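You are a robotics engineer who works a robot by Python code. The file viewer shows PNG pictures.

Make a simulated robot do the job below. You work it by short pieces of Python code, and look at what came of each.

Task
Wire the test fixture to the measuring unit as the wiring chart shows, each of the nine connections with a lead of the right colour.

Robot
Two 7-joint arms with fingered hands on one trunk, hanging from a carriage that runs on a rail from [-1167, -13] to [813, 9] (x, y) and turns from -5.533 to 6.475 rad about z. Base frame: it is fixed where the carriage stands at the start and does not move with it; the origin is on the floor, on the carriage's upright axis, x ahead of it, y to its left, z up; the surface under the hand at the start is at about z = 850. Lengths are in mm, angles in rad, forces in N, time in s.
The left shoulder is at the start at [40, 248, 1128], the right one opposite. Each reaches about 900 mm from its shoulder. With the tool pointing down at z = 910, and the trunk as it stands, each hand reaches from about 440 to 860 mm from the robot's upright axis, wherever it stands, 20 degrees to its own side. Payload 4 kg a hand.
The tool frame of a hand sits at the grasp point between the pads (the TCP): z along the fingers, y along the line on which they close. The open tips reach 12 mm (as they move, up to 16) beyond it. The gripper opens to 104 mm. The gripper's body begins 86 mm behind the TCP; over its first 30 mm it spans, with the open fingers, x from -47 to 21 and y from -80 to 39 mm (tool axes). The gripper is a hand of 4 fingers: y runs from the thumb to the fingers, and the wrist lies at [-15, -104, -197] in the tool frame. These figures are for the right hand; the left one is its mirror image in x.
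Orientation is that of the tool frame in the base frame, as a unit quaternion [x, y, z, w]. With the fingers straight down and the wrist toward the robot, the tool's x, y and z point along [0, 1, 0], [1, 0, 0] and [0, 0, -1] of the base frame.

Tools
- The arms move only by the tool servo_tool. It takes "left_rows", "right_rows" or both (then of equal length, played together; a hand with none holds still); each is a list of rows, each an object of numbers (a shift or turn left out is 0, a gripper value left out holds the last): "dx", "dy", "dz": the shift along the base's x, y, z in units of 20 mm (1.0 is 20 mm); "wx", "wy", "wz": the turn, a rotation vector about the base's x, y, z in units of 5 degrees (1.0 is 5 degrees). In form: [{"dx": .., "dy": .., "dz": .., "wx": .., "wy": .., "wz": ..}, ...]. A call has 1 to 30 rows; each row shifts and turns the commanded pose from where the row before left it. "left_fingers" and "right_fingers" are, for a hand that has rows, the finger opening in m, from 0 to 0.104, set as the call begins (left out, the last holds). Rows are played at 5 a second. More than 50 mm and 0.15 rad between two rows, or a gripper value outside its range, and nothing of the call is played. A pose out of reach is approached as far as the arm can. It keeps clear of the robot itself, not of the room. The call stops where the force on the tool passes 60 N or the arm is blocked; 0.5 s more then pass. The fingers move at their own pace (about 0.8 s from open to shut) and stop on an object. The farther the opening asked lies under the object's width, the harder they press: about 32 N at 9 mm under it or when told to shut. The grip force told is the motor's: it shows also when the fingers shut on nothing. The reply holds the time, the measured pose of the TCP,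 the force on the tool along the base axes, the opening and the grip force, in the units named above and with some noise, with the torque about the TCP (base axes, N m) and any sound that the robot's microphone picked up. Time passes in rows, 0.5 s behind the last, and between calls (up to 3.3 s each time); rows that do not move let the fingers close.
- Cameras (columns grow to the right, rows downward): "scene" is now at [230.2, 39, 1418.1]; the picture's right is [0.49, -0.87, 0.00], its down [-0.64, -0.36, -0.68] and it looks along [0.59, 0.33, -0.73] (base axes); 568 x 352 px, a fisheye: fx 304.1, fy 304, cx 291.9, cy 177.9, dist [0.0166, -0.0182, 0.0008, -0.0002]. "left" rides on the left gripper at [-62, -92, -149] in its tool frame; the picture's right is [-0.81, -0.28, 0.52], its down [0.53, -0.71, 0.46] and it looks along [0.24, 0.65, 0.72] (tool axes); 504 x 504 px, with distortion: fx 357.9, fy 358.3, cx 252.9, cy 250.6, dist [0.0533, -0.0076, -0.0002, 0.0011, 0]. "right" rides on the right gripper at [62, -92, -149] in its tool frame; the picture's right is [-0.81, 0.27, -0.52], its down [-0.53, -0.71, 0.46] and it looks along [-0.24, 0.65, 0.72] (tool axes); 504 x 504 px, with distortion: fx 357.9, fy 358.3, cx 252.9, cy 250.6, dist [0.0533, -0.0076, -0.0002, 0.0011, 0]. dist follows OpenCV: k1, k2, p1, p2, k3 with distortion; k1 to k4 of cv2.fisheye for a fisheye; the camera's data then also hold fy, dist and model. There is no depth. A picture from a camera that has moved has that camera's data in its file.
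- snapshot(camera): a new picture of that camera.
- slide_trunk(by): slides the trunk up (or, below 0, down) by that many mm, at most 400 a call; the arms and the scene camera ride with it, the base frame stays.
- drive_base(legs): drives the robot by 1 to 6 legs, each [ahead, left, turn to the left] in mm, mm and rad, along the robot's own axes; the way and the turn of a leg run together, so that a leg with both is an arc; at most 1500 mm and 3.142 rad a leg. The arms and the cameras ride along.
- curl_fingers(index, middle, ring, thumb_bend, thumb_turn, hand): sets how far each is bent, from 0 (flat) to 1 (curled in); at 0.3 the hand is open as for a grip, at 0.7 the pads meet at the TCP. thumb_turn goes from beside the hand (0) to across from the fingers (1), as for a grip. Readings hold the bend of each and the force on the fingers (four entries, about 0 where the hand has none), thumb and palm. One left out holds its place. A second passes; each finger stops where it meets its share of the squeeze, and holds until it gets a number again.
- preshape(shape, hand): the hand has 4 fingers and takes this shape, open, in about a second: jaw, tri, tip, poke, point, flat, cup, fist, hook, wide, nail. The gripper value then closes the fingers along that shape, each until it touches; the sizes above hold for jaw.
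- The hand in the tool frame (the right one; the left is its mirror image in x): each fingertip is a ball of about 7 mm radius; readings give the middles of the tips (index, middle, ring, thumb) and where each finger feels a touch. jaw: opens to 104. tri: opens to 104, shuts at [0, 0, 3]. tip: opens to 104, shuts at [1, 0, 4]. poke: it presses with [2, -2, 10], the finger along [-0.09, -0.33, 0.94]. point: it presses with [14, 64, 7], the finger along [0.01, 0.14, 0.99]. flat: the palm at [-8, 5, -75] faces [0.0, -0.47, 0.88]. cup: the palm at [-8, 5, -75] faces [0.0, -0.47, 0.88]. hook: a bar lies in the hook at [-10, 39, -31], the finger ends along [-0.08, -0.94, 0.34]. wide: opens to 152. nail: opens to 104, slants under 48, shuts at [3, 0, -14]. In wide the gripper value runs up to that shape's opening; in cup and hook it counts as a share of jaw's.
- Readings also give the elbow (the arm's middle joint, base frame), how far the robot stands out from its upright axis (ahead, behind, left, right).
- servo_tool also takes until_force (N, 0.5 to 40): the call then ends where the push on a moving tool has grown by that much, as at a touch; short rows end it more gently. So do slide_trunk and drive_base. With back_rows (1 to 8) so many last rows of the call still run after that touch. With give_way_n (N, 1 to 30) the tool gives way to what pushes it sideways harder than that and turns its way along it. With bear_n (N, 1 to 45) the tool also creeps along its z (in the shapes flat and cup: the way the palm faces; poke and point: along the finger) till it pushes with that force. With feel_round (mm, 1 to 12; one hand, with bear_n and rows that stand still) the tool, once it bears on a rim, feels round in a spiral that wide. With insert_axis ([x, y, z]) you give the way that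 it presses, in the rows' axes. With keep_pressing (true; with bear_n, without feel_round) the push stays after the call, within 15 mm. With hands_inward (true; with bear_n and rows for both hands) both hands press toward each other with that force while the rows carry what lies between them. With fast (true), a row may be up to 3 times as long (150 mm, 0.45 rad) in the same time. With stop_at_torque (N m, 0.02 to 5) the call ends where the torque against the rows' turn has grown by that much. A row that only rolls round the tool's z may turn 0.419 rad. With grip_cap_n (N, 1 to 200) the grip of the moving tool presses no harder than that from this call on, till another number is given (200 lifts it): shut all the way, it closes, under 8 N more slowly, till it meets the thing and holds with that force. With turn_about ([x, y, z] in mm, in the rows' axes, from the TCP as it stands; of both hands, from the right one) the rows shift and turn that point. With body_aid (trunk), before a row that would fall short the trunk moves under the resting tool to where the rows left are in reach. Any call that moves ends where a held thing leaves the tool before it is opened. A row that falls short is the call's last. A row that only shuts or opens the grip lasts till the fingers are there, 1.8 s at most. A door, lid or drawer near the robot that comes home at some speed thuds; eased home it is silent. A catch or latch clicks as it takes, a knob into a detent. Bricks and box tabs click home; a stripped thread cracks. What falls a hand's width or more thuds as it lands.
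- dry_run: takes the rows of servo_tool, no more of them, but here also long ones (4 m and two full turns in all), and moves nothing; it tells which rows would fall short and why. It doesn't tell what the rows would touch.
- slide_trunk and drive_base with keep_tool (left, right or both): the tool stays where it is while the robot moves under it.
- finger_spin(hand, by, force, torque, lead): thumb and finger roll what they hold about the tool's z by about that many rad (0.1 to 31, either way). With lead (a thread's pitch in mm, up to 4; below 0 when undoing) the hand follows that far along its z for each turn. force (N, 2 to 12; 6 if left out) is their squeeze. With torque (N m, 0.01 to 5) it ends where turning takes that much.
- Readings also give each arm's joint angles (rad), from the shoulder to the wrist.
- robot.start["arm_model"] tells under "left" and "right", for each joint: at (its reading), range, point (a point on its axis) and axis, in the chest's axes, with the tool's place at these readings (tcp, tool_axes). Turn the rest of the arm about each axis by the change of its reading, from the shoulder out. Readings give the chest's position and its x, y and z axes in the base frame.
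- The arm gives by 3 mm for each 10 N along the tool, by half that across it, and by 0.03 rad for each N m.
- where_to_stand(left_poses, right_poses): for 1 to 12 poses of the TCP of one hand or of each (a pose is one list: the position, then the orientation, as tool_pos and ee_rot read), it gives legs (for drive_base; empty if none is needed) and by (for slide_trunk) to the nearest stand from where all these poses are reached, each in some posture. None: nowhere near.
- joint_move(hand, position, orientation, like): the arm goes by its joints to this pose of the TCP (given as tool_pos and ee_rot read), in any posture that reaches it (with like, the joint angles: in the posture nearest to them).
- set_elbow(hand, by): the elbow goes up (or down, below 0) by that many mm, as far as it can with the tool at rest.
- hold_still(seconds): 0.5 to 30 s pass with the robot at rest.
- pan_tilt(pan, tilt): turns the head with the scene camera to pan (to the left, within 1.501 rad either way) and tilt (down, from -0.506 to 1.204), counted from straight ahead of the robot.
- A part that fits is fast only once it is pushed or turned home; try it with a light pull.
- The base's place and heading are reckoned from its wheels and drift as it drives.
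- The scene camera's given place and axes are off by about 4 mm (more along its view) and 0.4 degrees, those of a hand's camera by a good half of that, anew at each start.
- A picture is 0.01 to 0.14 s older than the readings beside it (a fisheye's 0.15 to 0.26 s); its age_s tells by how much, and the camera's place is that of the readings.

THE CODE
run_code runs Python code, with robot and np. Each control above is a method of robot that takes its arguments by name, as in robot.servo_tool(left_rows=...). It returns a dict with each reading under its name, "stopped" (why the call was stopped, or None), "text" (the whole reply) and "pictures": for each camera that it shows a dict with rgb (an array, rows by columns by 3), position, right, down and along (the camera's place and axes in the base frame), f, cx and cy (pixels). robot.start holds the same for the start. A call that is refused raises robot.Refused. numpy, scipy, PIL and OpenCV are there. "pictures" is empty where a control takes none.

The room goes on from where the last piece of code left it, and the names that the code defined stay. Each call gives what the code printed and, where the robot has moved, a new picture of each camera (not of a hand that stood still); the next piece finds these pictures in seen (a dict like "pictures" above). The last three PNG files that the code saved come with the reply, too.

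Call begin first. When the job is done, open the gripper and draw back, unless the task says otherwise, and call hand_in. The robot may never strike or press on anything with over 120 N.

Request:
begin()

```text
The code runs in /workdir/runs/start0.
clock: 0.0
left_tool_pos: [358.1, 518.5, 1105.5]
left_ee_rot: [0.707, 0.707, 0.0, 0.0]
left_wrist_force: [-0.6, -1.3, -0.7]
left_ft_torque: [-0.02, 0.0, -0.05]
left_opening: 103.6
left_finger_force: 0.0
left_shape: jaw
left_bend: [0.3, 0.3, 0.3, 0.3, 0.97]
left_finger forces: [0.0, 0.0, 0.0, 0.1, 0.0, 0.0]
left_fingertips: [[-6.8, 58.2, 3.1], [11.9, 59.0, 3.6], [28.2, 60.1, 0.1], [0.5, -58.7, 1.8]]
left_joint angles: [-0.346, 1.203, 1.155, 2.079, 1.459, -1.78, 0.169]
left_elbow: [20.9, 562.1, 1036.4]
right_tool_pos: [530.3, 11.9, 1190.1]
right_ee_rot: [0.707, 0.707, 0.0, -0.001]
right_wrist_force: [0.3, -0.4, -1.0]
right_ft_torque: [0.01, 0.03, -0.01]
right_opening: 103.3
right_finger_force: 0.1
right_shape: jaw
right_bend: [0.3, 0.3, 0.3, 0.3, 0.97]
right_finger forces: [0.1, 0.0, 0.1, 0.0, 0.0, 0.0]
right_fingertips: [[6.6, 58.0, 2.6], [-11.2, 58.1, 4.0], [-26.9, 59.5, -0.3], [-0.5, -58.7, 2.1]]
right_joint angles: [1.85, 0.267, -1.185, 1.552, -1.941, 1.831, -1.976]
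right_elbow: [346.6, -309.3, 1227.8]
trunk travel left (down, up): [-250.0, 513.0]
robot x, y, heading: [-2.9, 0.5, 0.002]
stands out: [606.0, 94.0, 624.0, 381.0]
chest position: [0.5, -1.1, 1128.0]
chest axes: [[1.0, 0.0, 0.0], [0.0, 1.0, 0.0], [0.0, 0.0, 1.0]]
head pan, tilt: [0.508, 0.822]
at 0 s; pictures: scene, right, left
```

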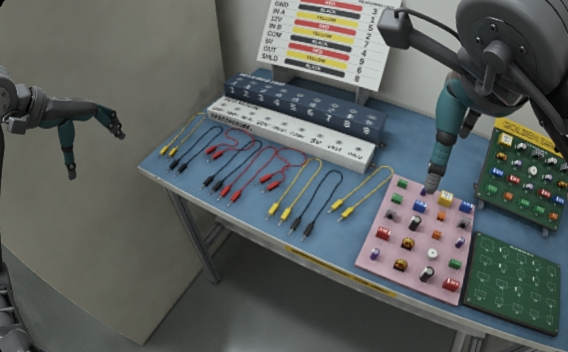

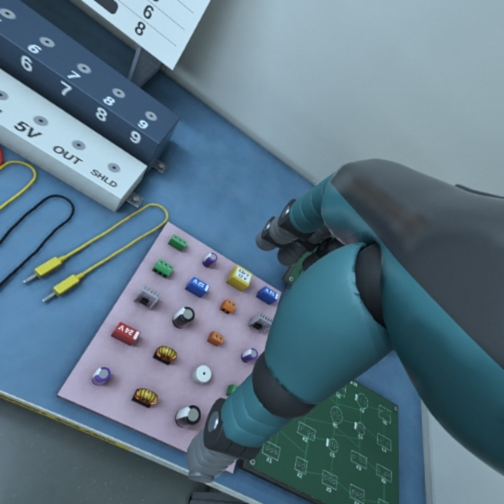

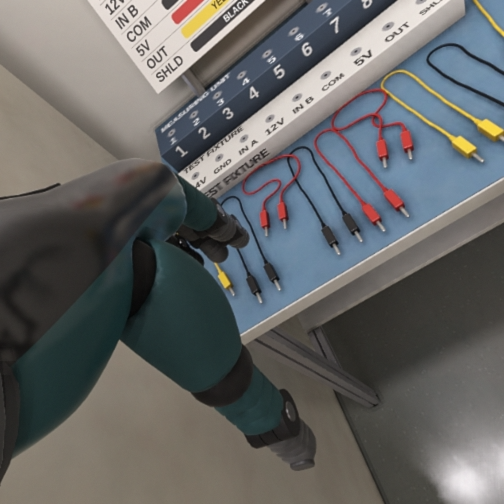

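```python
import numpy as np, cv2, json
from PIL import Image
print(robot.start.keys())
for k,v in robot.start.items():
    if k!='pictures': print(k, v)
for c,p in robot.start['pictures'].items():
    print(c, {k:(v if k!='rgb' else v.shape) for k,v in p.items()})
import os; print(os.getcwd(), os.listdir('.'))
im=robot.start['pictures']['scene']['rgb']
Image.fromarray(im).resize((568*3,352*3),Image.BICUBIC).save('s.png')
```

```text
dict_keys(['stopped', 'text', 'clock', 'left_tool_pos', 'left_ee_rot', 'left_wrist_force', 'left_ft_torque', 'left_opening', 'left_finger_force', 'left_shape', 'left_bend', 'left_finger forces', 'left_fingertips', 'left_joint angles', 'left_elbow', 'right_tool_pos', 'right_ee_rot', 'right_wrist_force', 'right_ft_torque', 'right_opening', 'right_finger_force', 'right_shape', 'right_bend', 'right_finger forces', 'right_fingertips', 'right_joint angles', 'right_elbow', 'trunk travel left (down, up)', 'robot x, y, heading', 'stands out', 'chest position', 'chest axes', 'head pan, tilt', 'pictures', 'arm_model'])
stopped None
text clock: 0.0
left_tool_pos: [358.1, 518.5, 1105.5]
left_ee_rot: [0.707, 0.707, 0.0, 0.0]
left_wrist_force: [-0.6, -1.3, -0.7]
left_ft_torque: [-0.02, 0.0, -0.05]
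left_opening: 103.6
left_finger_force: 0.0
left_shape: jaw
left_bend: [0.3, 0.3, 0.3, 0.3, 0.97]
left_finger forces: [0.0, 0.0, 0.0, 0.1, 0.0, 0.0]
left_fingertips: [[-6.8, 58.2, 3.1], [11.9, 59.0, 3.6], [28.2, 60.1, 0.1], [0.5, -58.7, 1.8]]
left_joint angles: [-0.346, 1.203, 1.155, 2.079, 1.459, -1.78, 0.169]
left_elbow: [20.9, 562.1, 1036.4]
right_tool_pos: [530.3, 11.9, 1190.1]
right_ee_rot: [0.707, 0.707, 0.0, -0.001]
right_wrist_force: [0.3, -0.4, -1.0]
right_ft_torque: [0.01, 0.03, -0.01]
right_opening: 103.3
right_finger_force: 0.1
right_shape: jaw
right_bend: [0.3, 0.3, 0.3, 0.3, 0.97]
right_finger forces: [0.1, 0.0, 0.1, 0.0, 0.0, 0.0]
right_fingertips: [[6.6, 58.0, 2.6], [-11.2, 58.1, 4.0], [-26.9, 59.5, -0.3], [-0.5, -58.7, 2.1]]
right_joint angles: [1.85, 0.267, -1.185, 1.552, -1.941, 1.831, -1.976]
right_elbow: [346.6, -309.3, 1227.8]
trunk travel left (down, up): [-250.0, 513.0]
robot x, y, heading: [-2.9, 0.5, 0.002]
stands out: [606.0, 94.0, 624.0, 381.0]
chest position: [0.5, -1.1, 1128.0]
chest axes: [[1.0, 0.0, 0.0], [0.0, 1.0, 0.0], [0.0, 0.0, 1.0]]
head pan, tilt: [0.508, 0.822]
clock 0.0
left_tool_pos [358.1, 518.5, 1105.5]
left_ee_rot [0.707, 0.707, 0.0, 0.0]
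left_wrist_force [-0.6, -1.3, -0.7]
left_ft_torque [-0.02, 0.0, -0.05]
left_opening 103.6
left_finger_force 0.0
left_shape jaw
left_bend [0.3, 0.3, 0.3, 0.3, 0.97]
left_finger forces [0.0, 0.0, 0.0, 0.1, 0.0, 0.0]
left_fingertips [[-6.8, 58.2, 3.1], [11.9, 59.0, 3.6], [28.2, 60.1, 0.1], [0.5, -58.7, 1.8]]
left_joint angles [-0.346, 1.203, 1.155, 2.079, 1.459, -1.78, 0.169]
left_elbow [20.9, 562.1, 1036.4]
right_tool_pos [530.3, 11.9, 1190.1]
right_ee_rot [0.707, 0.707, 0.0, -0.001]
right_wrist_force [0.3, -0.4, -1.0]
right_ft_torque [0.01, 0.03, -0.01]
right_opening 103.3
right_finger_force 0.1
right_shape jaw
right_bend [0.3, 0.3, 0.3, 0.3, 0.97]
right_finger forces [0.1, 0.0, 0.1, 0.0, 0.0, 0.0]
right_fingertips [[6.6, 58.0, 2.6], [-11.2, 58.1, 4.0], [-26.9, 59.5, -0.3], [-0.5, -58.7, 2.1]]
right_joint angles [1.85, 0.267, -1.185, 1.552, -1.941, 1.831, -1.976]
right_elbow [346.6, -309.3, 1227.8]
trunk travel left (down, up) [-250.0, 513.0]
robot x, y, heading [-2.9, 0.5, 0.002]
stands out [606.0, 94.0, 624.0, 381.0]
chest position [0.5, -1.1, 1128.0]
chest axes [[1.0, 0.0, 0.0], [0.0, 1.0, 0.0], [0.0, 0.0, 1.0]]
head pan, tilt [0.508, 0.822]
arm_model {'left': {'at': [-0.34627, 1.20253, 1.15471, 2.07886, 1.45892, -1.78006, 0.17], 'range': [[-1.15192, 2.96706], [-0.40143, 2.56563], [-2.56563, 2.56563], [0.03491, 2.51327], [-2.86234, 2.86234], [-2.00713, 2.00713], [-3.00197, 3.00197]], 'point': [[40.0, 176.5, 0.0], [40.0, 248.3, 0.0], [28.1, 339.1, -32.9], [20.9, 561.1, -89.4], [100.2, 572.4, -4.6], [254.3, 532.7, 173.8], [287.4, 532.7, 129.8]], 'axis': [[0.0, -1.0, 0.0], [0.9406, 0.0, -0.3395], [0.1222, -0.933, 0.3386], [0.7324, -0.1455, -0.6652], [-0.6447, 0.1661, -0.7462], [-0.1359, -0.9855, -0.102], [-0.6019, 0.0003, 0.7985]], 'slides': [False, False, False, False, False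, False, False], 'tcp': [358.8, 517.7, -23.5], 'tool_axes': [[0.0008, 1.0, 0.0001], [1.0, -0.0008, 0.0002], [0.0002, 0.0001, -1.0]]}, 'right': {'at': [1.85005, 0.26791, -1.18473, 1.5523, -1.94081, 1.83085, -1.97536], 'range': [[-1.15192, 2.96706], [-0.40143, 2.56563], [-2.56563, 2.56563], [0.03491, 2.51327], [-2.86234, 2.86234], [-2.00713, 2.00713], [-3.00197, 3.00197]], 'point': [[40.0, -176.5, 0.0], [40.0, -248.3, 0.0], [130.2, -274.0, 25.9], [344.8, -306.7, 99.5], [390.0, -215.4, 156.3], [425.7, -3.1, 260.1], [458.7, -3.0, 216.1]], 'axis': [[0.0, -1.0, 0.0], [0.2756, 0.0, -0.9613], [0.927, -0.2647, 0.2658], [-0.3511, -0.3631, 0.8631], [0.1491, 0.8883, 0.4344], [-0.7348, 0.3935, -0.5524], [0.601, 0.0004, -0.7992]], 'slides': [False, False, False, False, False, False, False], 'tcp': [529.9, 12.0, 62.7], 'tool_axes': [[-0.0004, 1.0, 0.0002], [1.0, 0.0004, -0.001], [-0.001, 0.0002, -1.0]]}}
scene {'position': array([ 230.2,   39. , 1418.1]), 'right': array([ 0.486, -0.874,  0.   ]), 'down': array([-0.6407, -0.3563, -0.6801]), 'along': array([ 0.5944,  0.3305, -0.7331]), 'f': 304.1, 'cx': 291.9, 'cy': 177.9, 'fy': 304.0, 'dist': array([ 0.0166, -0.0182,  0.0008, -0.0002]), 'model': 'fisheye', 'age_s': 0.216, 'rgb': (352, 568, 3)}
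right {'position': array([ 436.6,   72.6, 1340. ]), 'right': array([ 0.2755, -0.811 ,  0.5161]), 'down': array([-0.7132, -0.5324, -0.4559]), 'along': array([ 0.6445, -0.2426, -0.7251]), 'f': 357.9, 'cx': 252.9, 'cy': 250.6, 'fy': 358.3, 'dist': array([ 0.0533, -0.0076, -0.0002,  0.0011,  0.    ]), 'model': 'radial', 'age_s': 0.013, 'rgb': (504, 504, 3)}
left {'position': array([ 268.7,  455.3, 1253.3]), 'right': array([-0.2754, -0.8095, -0.5185]), 'down': array([-0.7123,  0.534 , -0.4554]), 'along': array([ 0.6456,  0.2439, -0.7237]), 'f': 357.9, 'cx': 252.9, 'cy': 250.6, 'fy': 358.3, 'dist': array([ 0.0533, -0.0076, -0.0002,  0.0011,  0.    ]), 'model': 'radial', 'age_s': 0.035, 'rgb': (504, 504, 3)}
/workdir/runs/start0 ['now.json', '.link', '.new', '.mark', '.shown', 'printed.txt', 'pics']
at 0 s; pictures: s.png
```

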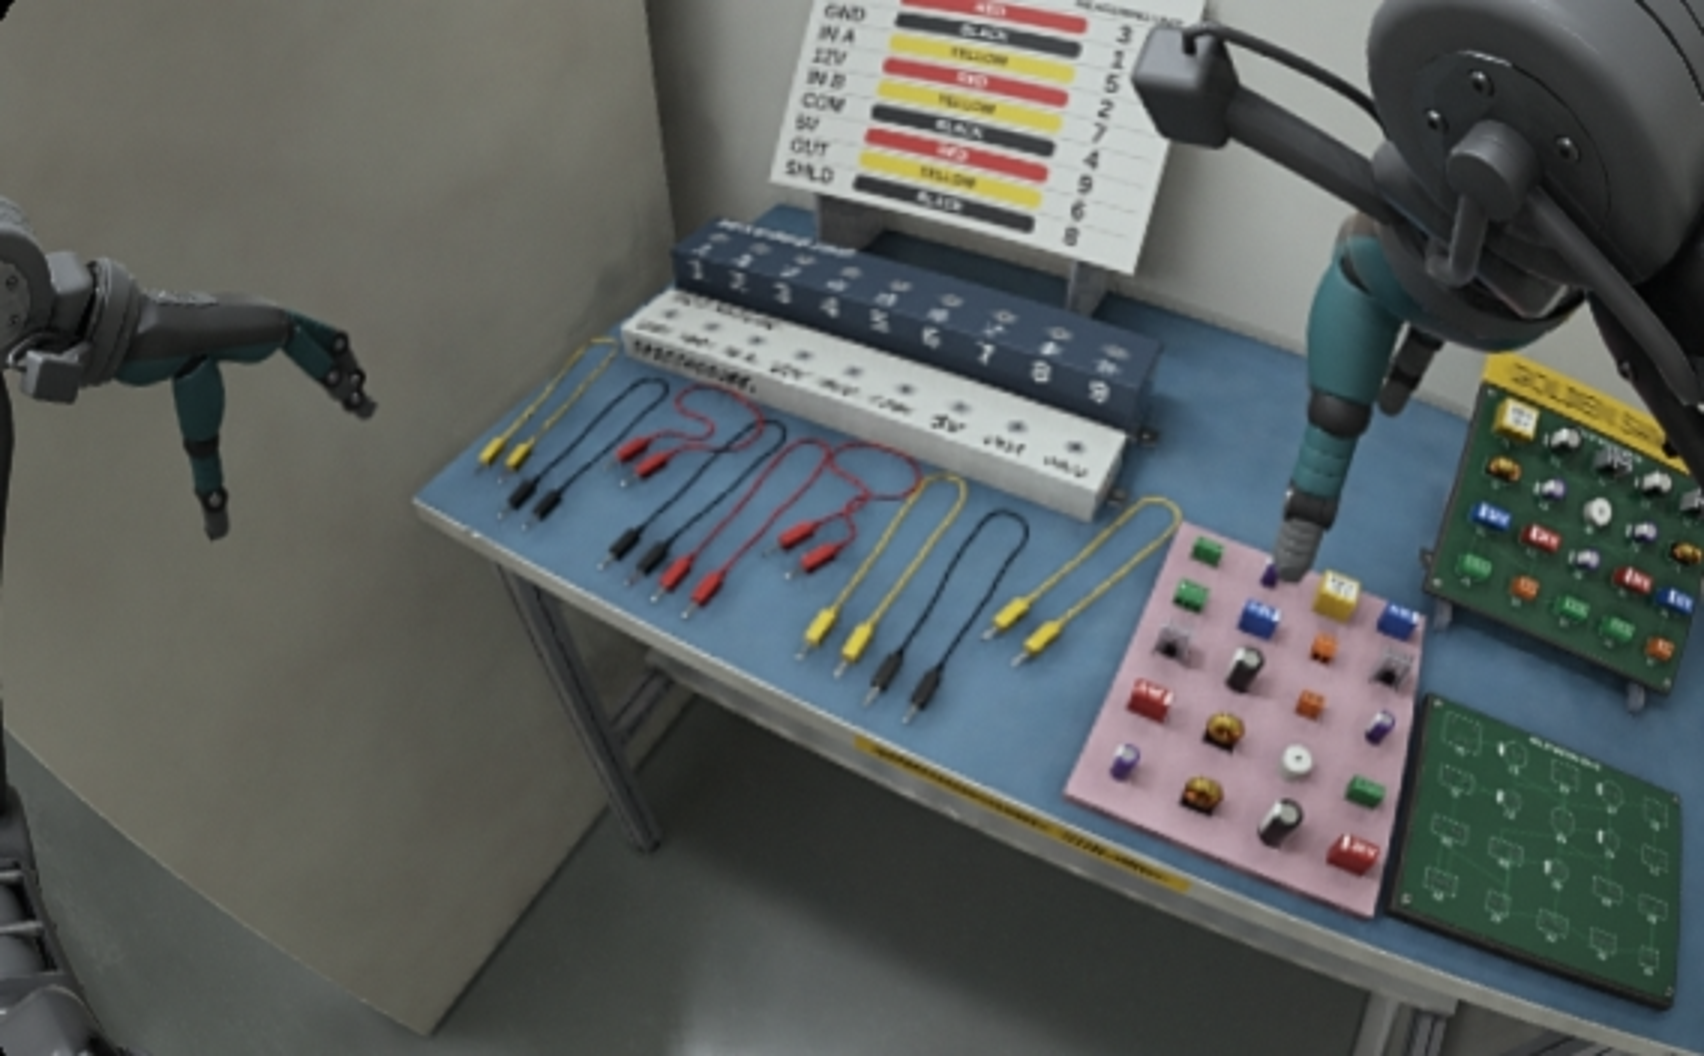

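```python
helpers = r'''
import numpy as np, cv2, json
from PIL import Image, ImageDraw
from scipy.spatial.transform import Rotation as Rot
def camR(p): return np.stack([p['right'],p['down'],p['along']],1)
def Kof(p): return np.array([[p['f'],0,p['cx']],[0,p.get('fy',p['f']),p['cy']],[0,0,1.]])
def proj(p,X):
    X=np.asarray(X,float); sh=X.shape[:-1]
    Xc=(X.reshape(-1,3)-p['position'])@camR(p)
    z=np.maximum(Xc[:,2],1e-3)
    a=Xc[:,0]/z;b=Xc[:,1]/z
    d=p['dist']
    if p['model']=='fisheye':
        r=np.hypot(a,b)+1e-12; th=np.arctan(r)
        td=th*(1+d[0]*th**2+d[1]*th**4+d[2]*th**6+d[3]*th**8)
        a=a*td/r;b=b*td/r
    else:
        r2=a*a+b*b; bad=r2>2.5
        k=1+d[0]*r2+d[1]*r2**2+d[4]*r2**3
        a,b=a*k+2*d[2]*a*b+d[3]*(r2+2*a*a), b*k+d[2]*(r2+2*b*b)+2*d[3]*a*b
        a[bad]=99;b[bad]=99
    u=np.stack([p['f']*a+p['cx'],p.get('fy',p['f'])*b+p['cy']],-1)
    u[Xc[:,2]<=1e-3]=-1e4
    return u.reshape(sh+(2,))
def ray(p,uv):
    uv=np.asarray(uv,float).reshape(-1,1,2)
    if p['model']=='fisheye':
        n=cv2.fisheye.undistortPoints(uv,Kof(p),np.asarray(p['dist'],float).reshape(4,1))
    else:
        n=cv2.undistortPoints(uv,Kof(p),np.asarray(p['dist'],float))
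    n=n.reshape(-1,2); d=np.c_[n,np.ones(len(n))]@camR(p).T
    d/=np.linalg.norm(d,axis=1,keepdims=True)
    return d[0] if len(d)==1 else d
def onz(p,uv,z):
    d=np.atleast_2d(ray(p,uv)); t=(z-p['position'][2])/d[:,2]
    X=p['position']+d*t[:,None]
    return X[0] if len(X)==1 else X
def tri(obs):
    A=np.zeros((3,3));b=np.zeros(3)
    for p,uv in obs:
        d=ray(p,uv); M=np.eye(3)-np.outer(d,d); A+=M;b+=M@p['position']
    X=np.linalg.solve(A,b)
    return X,[np.round(proj(p,X)-np.array(uv),1).tolist() for p,uv in obs]
def top(p,z,x0,x1,y0,y1,s=2,grid=50,name=None):
    # picture up = +x, picture left = +y
    xs=x1-(np.arange(int((x1-x0)*s))+.5)/s; ys=y1-(np.arange(int((y1-y0)*s))+.5)/s
    Y,X=np.meshgrid(ys,xs)
    uv=proj(p,np.stack([X,Y,np.full_like(X,z)],-1)).astype(np.float32)
    im=cv2.remap(p['rgb'],uv[...,0],uv[...,1],cv2.INTER_CUBIC)
    if grid:
        im=im.copy();ov=im.copy()
        for x in range(int(np.ceil(x0/grid)*grid),int(x1)+1,grid):
            r=int((x1-x)*s); cv2.line(ov,(0,r),(im.shape[1],r),(255,255,255),1)
        for y in range(int(np.ceil(y0/grid)*grid),int(y1)+1,grid):
            c=int((y1-y)*s); cv2.line(ov,(c,0),(c,im.shape[0]),(255,255,255),1)
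        im=cv2.addWeighted(im,.75,ov,.25,0)
        for x in range(int(np.ceil(x0/grid)*grid),int(x1)+1,grid):
            r=int((x1-x)*s); cv2.putText(im,str(x),(2,r-2),0,.4,(0,255,0),1)
        for y in range(int(np.ceil(y0/grid)*grid),int(y1)+1,grid):
            c=int((y1-y)*s); cv2.putText(im,str(y),(c+2,12),0,.4,(0,255,0),1)
    if name: Image.fromarray(im).save(name)
    return im
def crop(p,u0,v0,u1,v1,s=4,name=None,marks=(),tick=10,gamma=1.0):
    rgb=p['rgb'] if isinstance(p,dict) else p
    u0,v0,u1,v1=map(int,(u0,v0,u1,v1))
    U,V=np.meshgrid(u0+(np.arange((u1-u0)*s)+.5)/s-.5,v0+(np.arange((v1-v0)*s)+.5)/s-.5)
    im=cv2.remap(rgb,U.astype(np.float32),V.astype(np.float32),cv2.INTER_CUBIC)
    if gamma!=1: im=(255*(im/255.)**gamma).astype(np.uint8)
    if tick:
        for u in range(-(-u0//tick)*tick,u1,tick):
            c=int((u-u0+.5)*s); cv2.line(im,(c,0),(c,6),(0,255,0),1)
            if u%(2*tick)==0: cv2.putText(im,str(u),(c-12,18),0,.4,(0,255,0),1)
        for v in range(-(-v0//tick)*tick,v1,tick):
            r=int((v-v0+.5)*s); cv2.line(im,(0,r),(6,r),(0,255,0),1)
            if v%(2*tick)==0: cv2.putText(im,str(v),(8,r+4),0,.4,(0,255,0),1)
    for m in marks:
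        c=(int((m[0]-u0+.5)*s),int((m[1]-v0+.5)*s)); cv2.drawMarker(im,c,(255,0,255),cv2.MARKER_CROSS,9,1)
    if name: Image.fromarray(im).save(name)
    return im
def save(im,name): Image.fromarray(im).save(name)
'''
open('helpers.py','w').write(helpers); exec(helpers)
P0=robot.start['pictures']
top(P0['scene'],850,400,1000,-100,800,1.5,name='a.png')
top(P0['left'],850,400,1000,-100,800,1.5,name='b.png')
top(P0['right'],850,400,1000,-100,800,1.5,name='c.png')
```

```text
at 0 s; pictures: a.png, b.png, c.png
```

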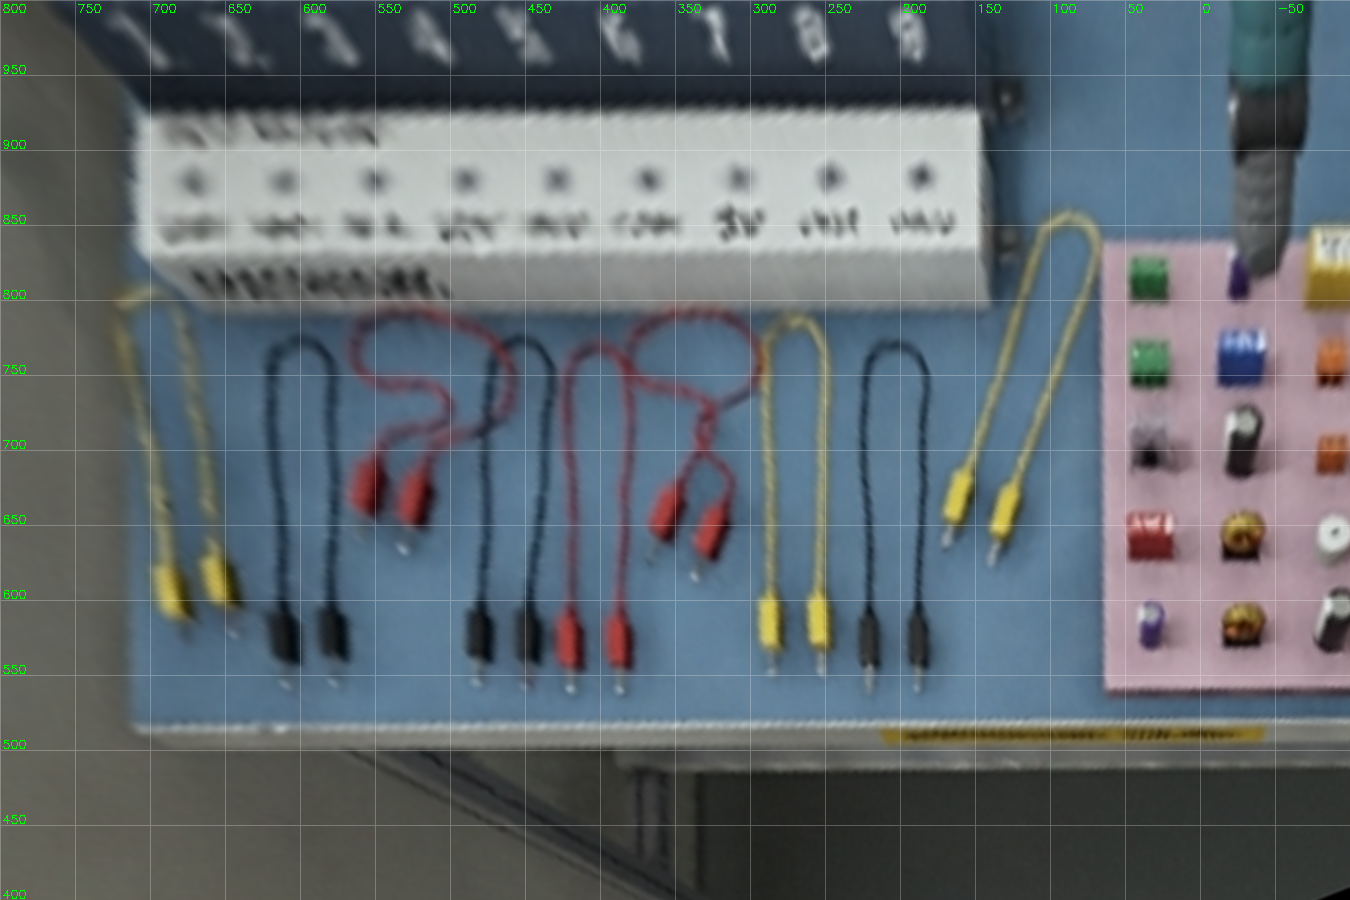

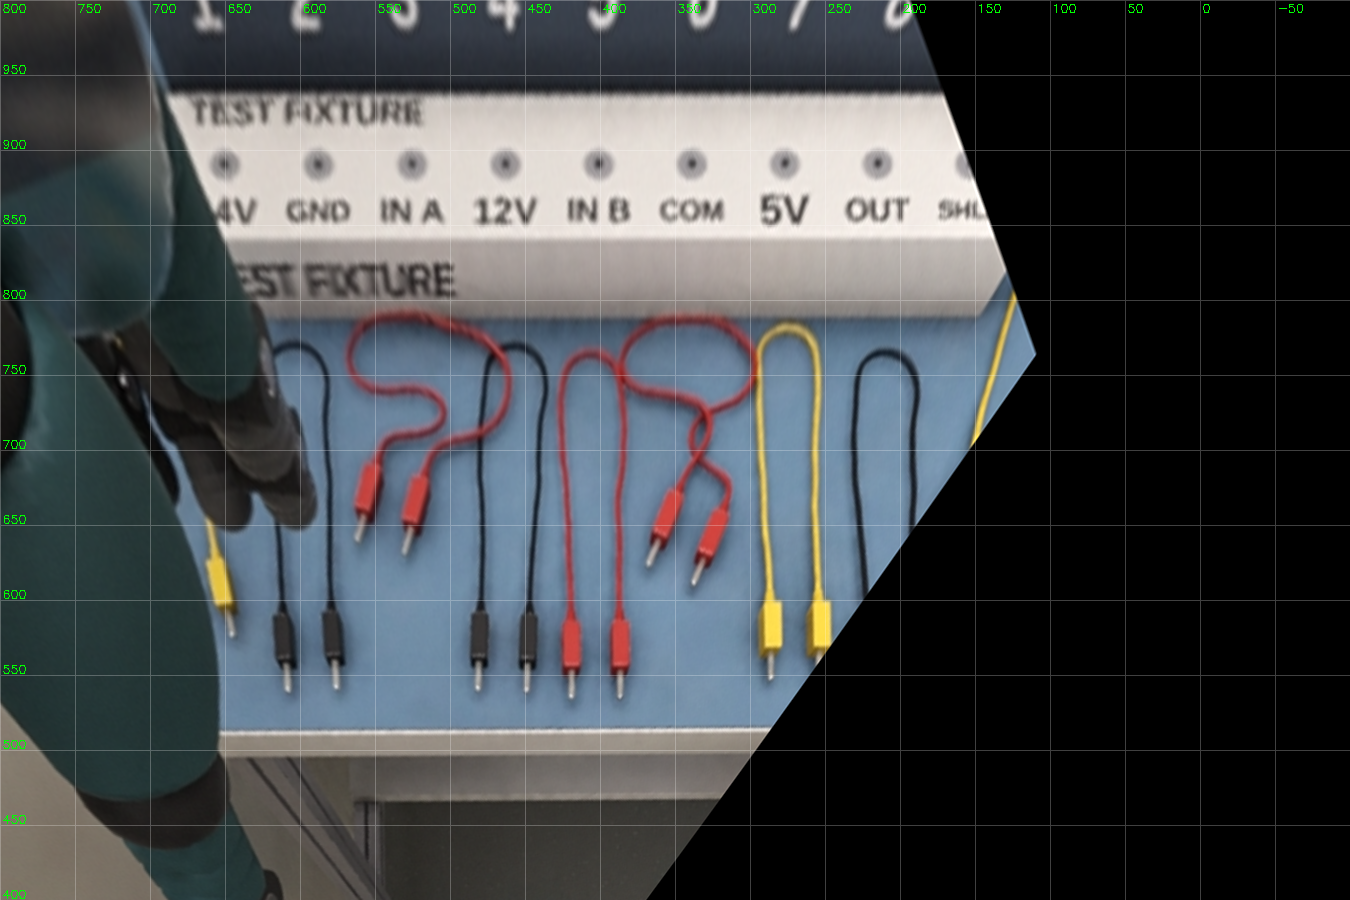

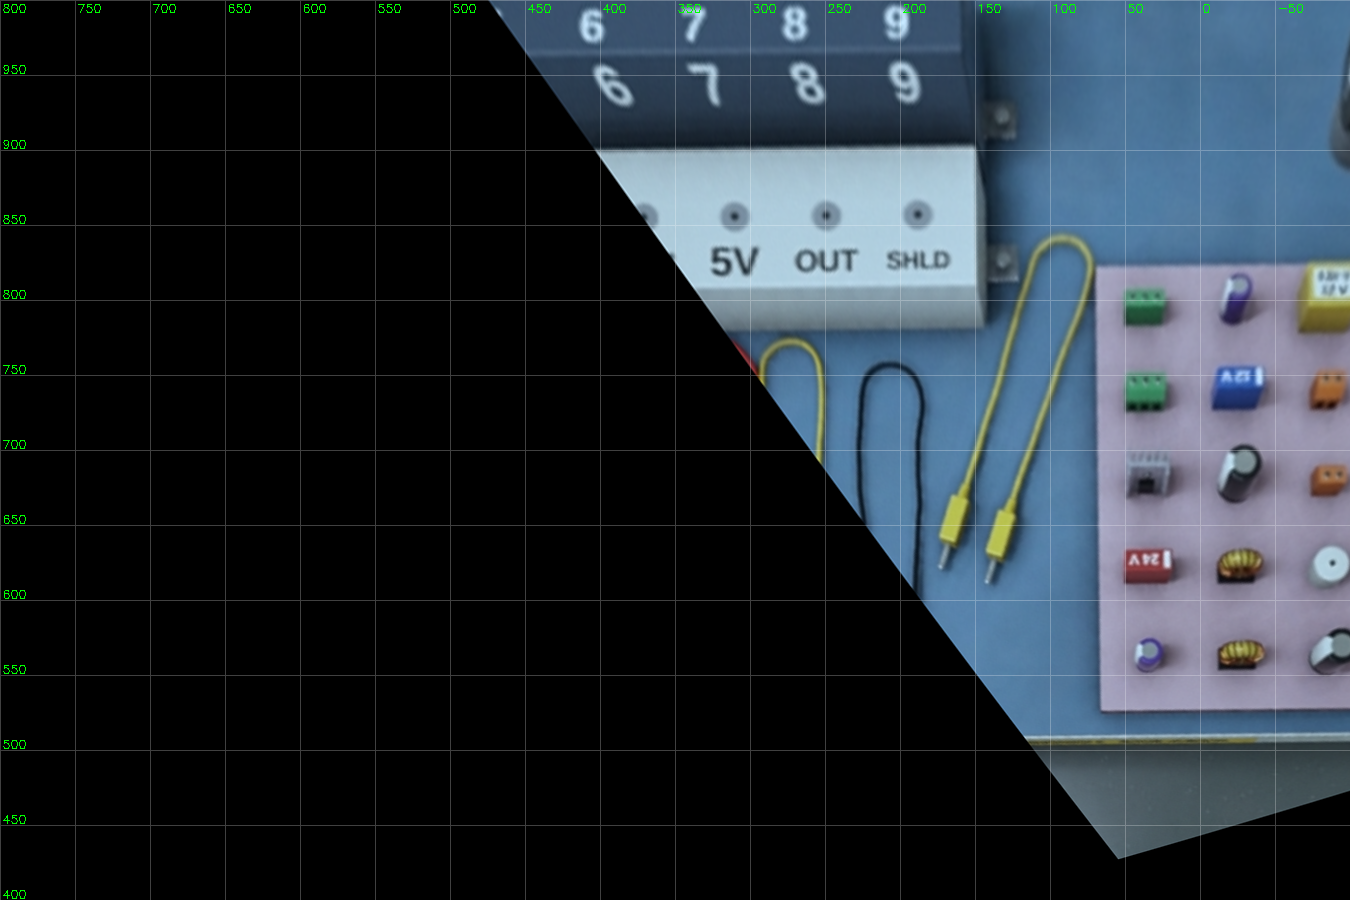

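```python
r=robot.pan_tilt(pan=0.4,tilt=0.45); print(r['text'][:200]); print(r['pictures'].keys())
s1=robot.snapshot(camera='scene')['pictures']['scene']
crop(s1,180,60,420,260,5,'a.png',tick=0)
r=robot.pan_tilt(pan=1.3,tilt=0.6)
s2=robot.snapshot(camera='scene')['pictures']['scene']
crop(s2,0,0,568,352,2,'b.png',tick=20)
r=robot.pan_tilt(pan=-0.9,tilt=0.6)
s3=robot.snapshot(camera='scene')['pictures']['scene']
crop(s3,0,0,568,352,2,'c.png',tick=20)
r=robot.pan_tilt(pan=0.6,tilt=0.75)
```

```text
clock: 1.2
left_tool_pos: [358.1, 518.5, 1105.5]
left_ee_rot: [0.707, 0.707, 0.0, 0.0]
left_wrist_force: [-0.6, 0.9, 0.4]
left_ft_torque: [-0.01, 0.02, -0.03]
left_opening: 103.6
left_finger_force: 0.
dict_keys([])
at 7 s; pictures: scene, a.png, b.png, c.png
```

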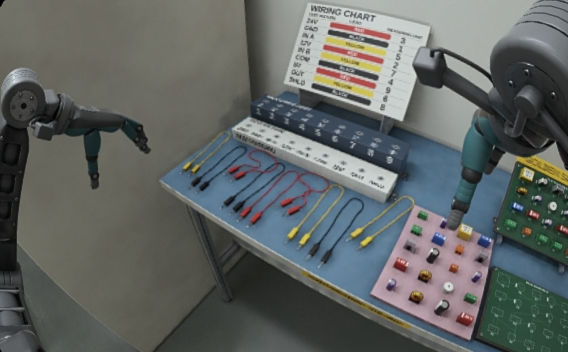

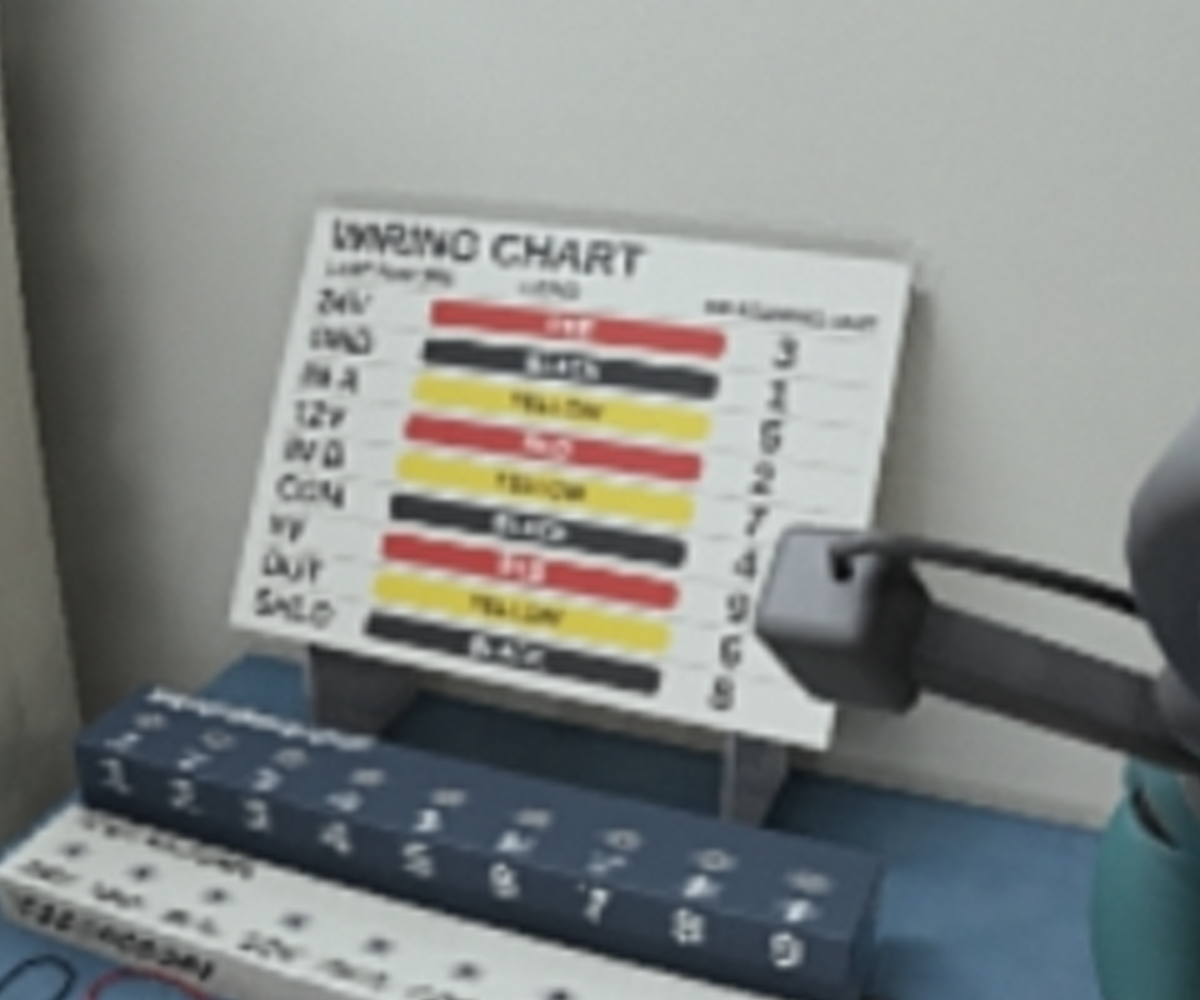

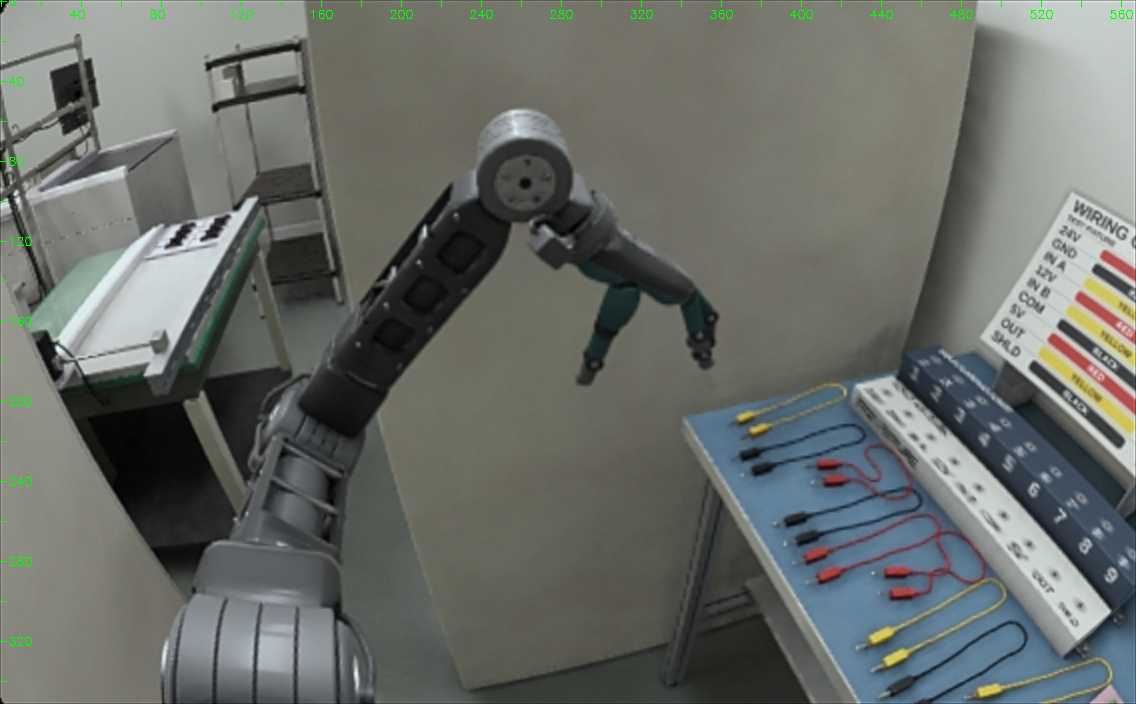

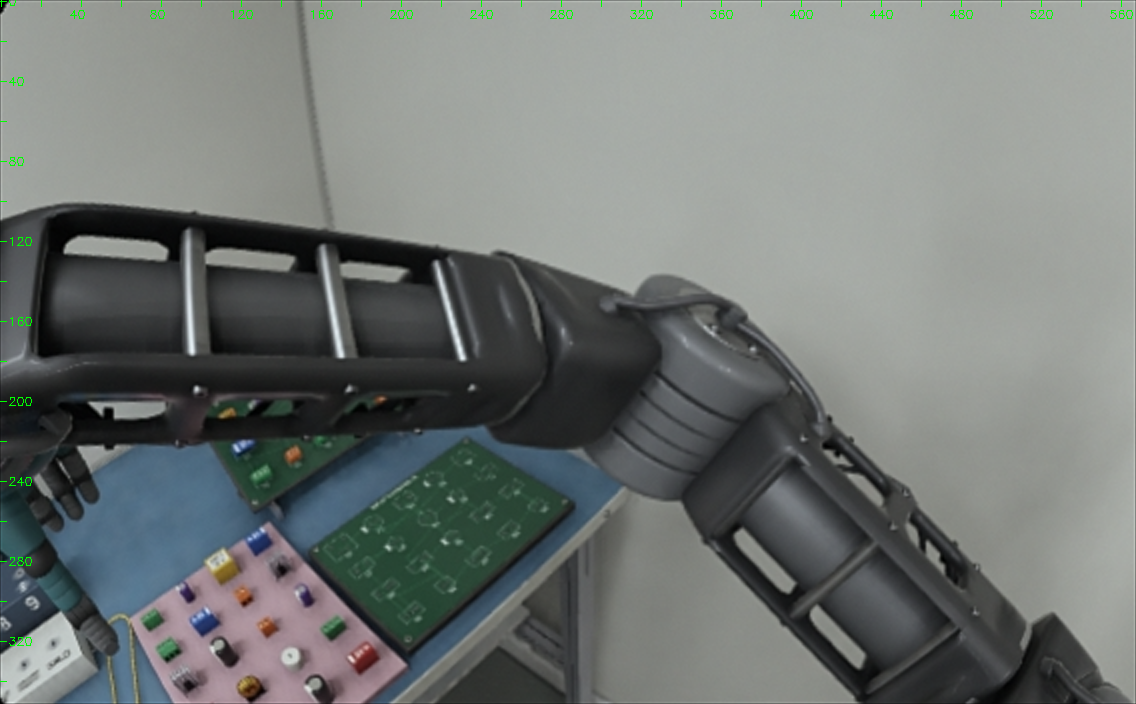

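```python
import time,datetime
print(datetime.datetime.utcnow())
print('wall corner',onz(s2,(233,344),0), onz(s2,(330,322),0), onz(s2,(190,210),0))
print('table corner', onz(s2,(342,208),855))
ims=[]
for sh in ['tri','nail','tip']:
    t=time.time()
    r=robot.preshape(shape=sh,hand='left')
    print(sh, {k:r[k] for k in r if k.startswith('left_') and k[5:] in('tool_pos','opening','bend','fingertips','shape')}, time.time()-t)
    a=robot.snapshot(camera='scene')['pictures']['scene']; b=robot.snapshot(camera='left')['pictures']['left']
    ims.append(np.vstack([crop(a,40,80,166,206,4,tick=0),b['rgb']]))
save(np.hstack(ims),'a.png')
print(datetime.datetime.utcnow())
```

```text
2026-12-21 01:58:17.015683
wall corner [ 72.57827087 780.77254388   0.        ] [580.29597411 781.37523266   0.        ] [-108.78423632 1899.75140225    0.        ]
table corner [511.55794027 711.41668028 855.        ]
tri {'left_tool_pos': [358.1, 518.5, 1105.5], 'left_opening': 102.0, 'left_shape': 'tri', 'left_bend': [0.31, 0.3, 0.92, 0.3, 0.97], 'left_fingertips': [[-9.2, 57.9, 3.9], [8.8, 59.5, 4.8], [24.3, -7.4, -50.3], [0.5, -58.7, 1.8]]} 1.6138522624969482
nail {'left_tool_pos': [358.1, 518.5, 1105.5], 'left_opening': 97.2, 'left_shape': 'nail', 'left_bend': [0.31, 0.9, 0.95, 0.3, 0.97], 'left_fingertips': [[-1.3, 58.5, 1.9], [9.0, -3.8, -43.1], [24.6, -7.3, -54.6], [0.5, -58.7, 1.8]]} 1.3644449710845947
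tip {'left_tool_pos': [358.1, 518.5, 1105.5], 'left_opening': 97.2, 'left_shape': 'tip', 'left_bend': [0.31, 0.93, 0.95, 0.3, 0.97], 'left_fingertips': [[-1.3, 58.5, 1.9], [8.5, -3.6, -46.9], [24.6, -7.3, -54.6], [-0.2, -60.1, 2.2]]} 1.8583424091339111
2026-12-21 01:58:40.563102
at 13 s; pictures: scene, left, a.png
```

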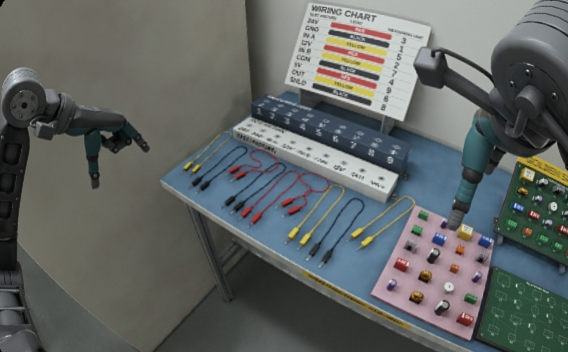

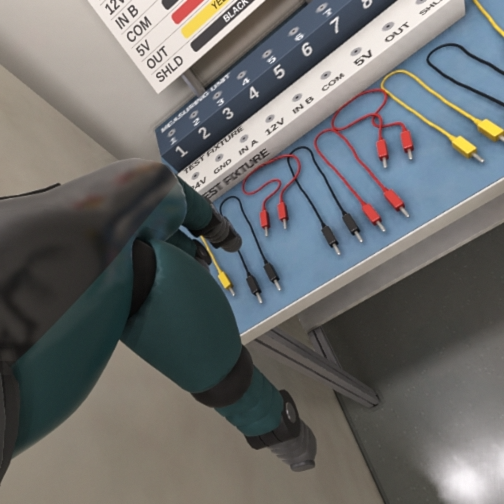

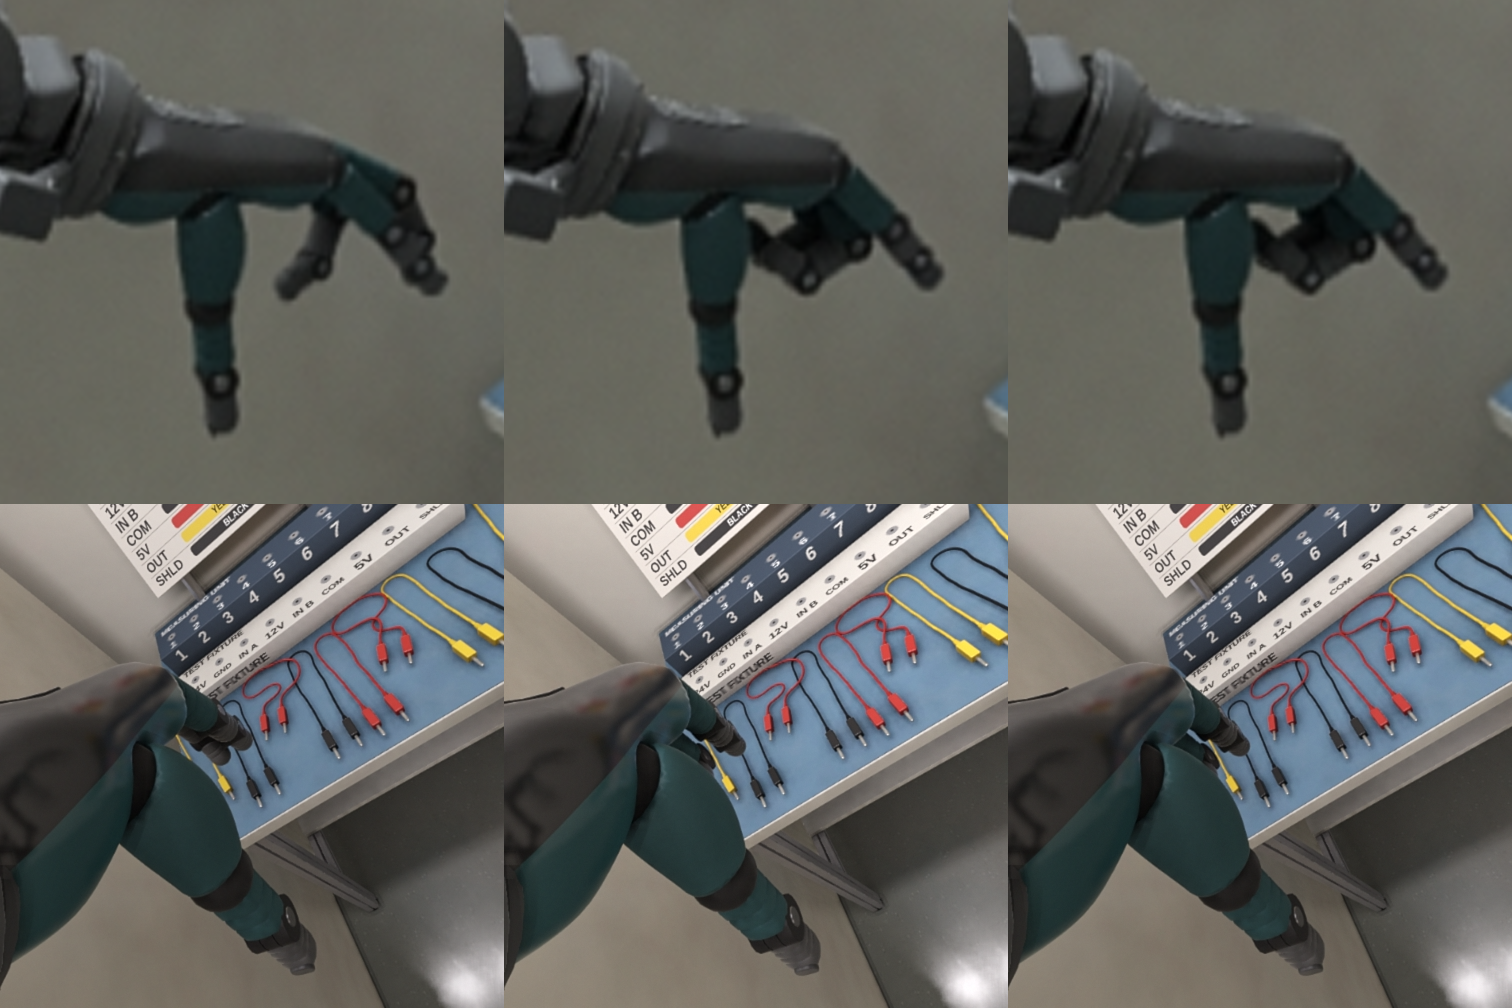

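```python
def show(r,h='left',keys=('tool_pos','ee_rot','wrist_force','ft_torque','opening','finger_force','fingertips','finger forces','elbow','joint angles')):
    print('stopped:',r['stopped'],'|',{k:r.get(h+'_'+k) for k in keys})
ims=[]
for sh,op in [('tip',0.028),('tip',0.012),('tri',0.012),('nail',0.028),('nail',0.012)]:
    robot.preshape(shape=sh,hand='left')
    r=robot.servo_tool(left_rows=[{}]*5,left_fingers=op)
    print(sh,op, r['left_opening'],r['left_bend'],r['left_fingertips'],list(r['pictures']))
    a=robot.snapshot(camera='scene')['pictures']['scene']; b=robot.snapshot(camera='left')['pictures']['left']
    ims.append(np.vstack([crop(a,60,100,160,200,4,tick=0),crop(b,140,200,340,400,2,tick=0)]))
save(np.hstack(ims),'a.png')
print(r['text'])
```

```text
tip 0.028 28.8 [0.59, 0.93, 0.95, 0.59, 1.0] [[-1.2, 21.1, 3.9], [8.5, -3.6, -46.9], [24.6, -7.3, -54.6], [0.6, -21.5, 2.8]] []
tip 0.012 12.2 [0.65, 0.93, 0.95, 0.66, 1.0] [[-1.3, 12.7, 3.7], [8.5, -3.6, -46.9], [24.6, -7.3, -54.6], [0.2, -13.3, 3.2]] []
tri 0.012 11.3 [0.65, 0.65, 0.95, 0.66, 1.0] [[-9.2, 12.6, 3.7], [8.8, 12.5, 4.2], [24.6, -7.3, -54.6], [-1.1, -14.0, 2.9]] []
nail 0.028 27.9 [0.71, 0.93, 0.95, 0.5, 1.0] [[-1.9, 21.2, -14.4], [9.4, -3.7, -46.5], [24.6, -7.3, -54.6], [-1.9, -23.1, -14.7]] []
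nail 0.012 11.7 [0.73, 0.93, 0.95, 0.5, 1.0] [[-3.4, 12.7, -12.8], [9.4, -3.7, -46.5], [24.6, -7.3, -54.6], [-3.1, -13.3, -14.7]] []
clock: 33.8
left_tool_pos: [358.1, 518.5, 1105.5]
left_ee_rot: [0.707, 0.707, 0.0, 0.0]
left_wrist_force: [0.7, -0.4, 0.4]
left_mean force: [-0.03, -0.12, 0.09]
left_ft_torque: [0.01, -0.01, 0.01]
left_opening: 11.7
left_finger_force: 0.0
left_shape: nail
left_bend: [0.73, 0.93, 0.95, 0.5, 1.0]
left_finger forces: [0.1, 0.0, 0.0, 0.0, 0.0, 0.0]
left_fingertips: [[-3.4, 12.7, -12.8], [9.4, -3.7, -46.5], [24.6, -7.3, -54.6], [-3.1, -13.3, -14.7]]
left_joint angles: [-0.346, 1.203, 1.155, 2.079, 1.459, -1.78, 0.169]
left_elbow: [20.9, 562.1, 1036.4]
right_tool_pos: [530.2, 11.9, 1190.1]
right_ee_rot: [0.707, 0.707, 0.0, -0.001]
right_wrist_force: [-1.0, 0.2, 0.4]
right_mean force: [0.05, -0.05, 0.02]
right_ft_torque: [0.04, 0.06, 0.01]
right_opening: 103.3
right_finger_force: 0.0
right_shape: jaw
right_bend: [0.3, 0.3, 0.3, 0.3, 0.97]
right_finger forces: [0.0, 0.0, 0.0, 0.0, 0.1, 0.0]
right_fingertips: [[6.6, 58.0, 2.6], [-11.2, 58.1, 4.0], [-26.9, 59.5, -0.3], [-0.5, -58.7, 2.1]]
right_joint angles: [1.85, 0.267, -1.185, 1.552, -1.941, 1.831, -1.976]
right_elbow: [346.6, -309.3, 1227.8]
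left joints allow a turn about the tool's z of: [1.571, -0.873]
trunk travel left (down, up): [-250.0, 513.0]
robot x, y, heading: [-2.9, 0.5, 0.002]
stands out: [606.0, 94.0, 624.0, 381.0]
chest position: [0.5, -1.1, 1128.0]
chest axes: [[1.0, 0.0, 0.0], [0.0, 1.0, 0.0], [0.0, 0.0, 1.0]]
head pan, tilt: [0.599, 0.749]
at 34 s; pictures: scene, left, a.png
```

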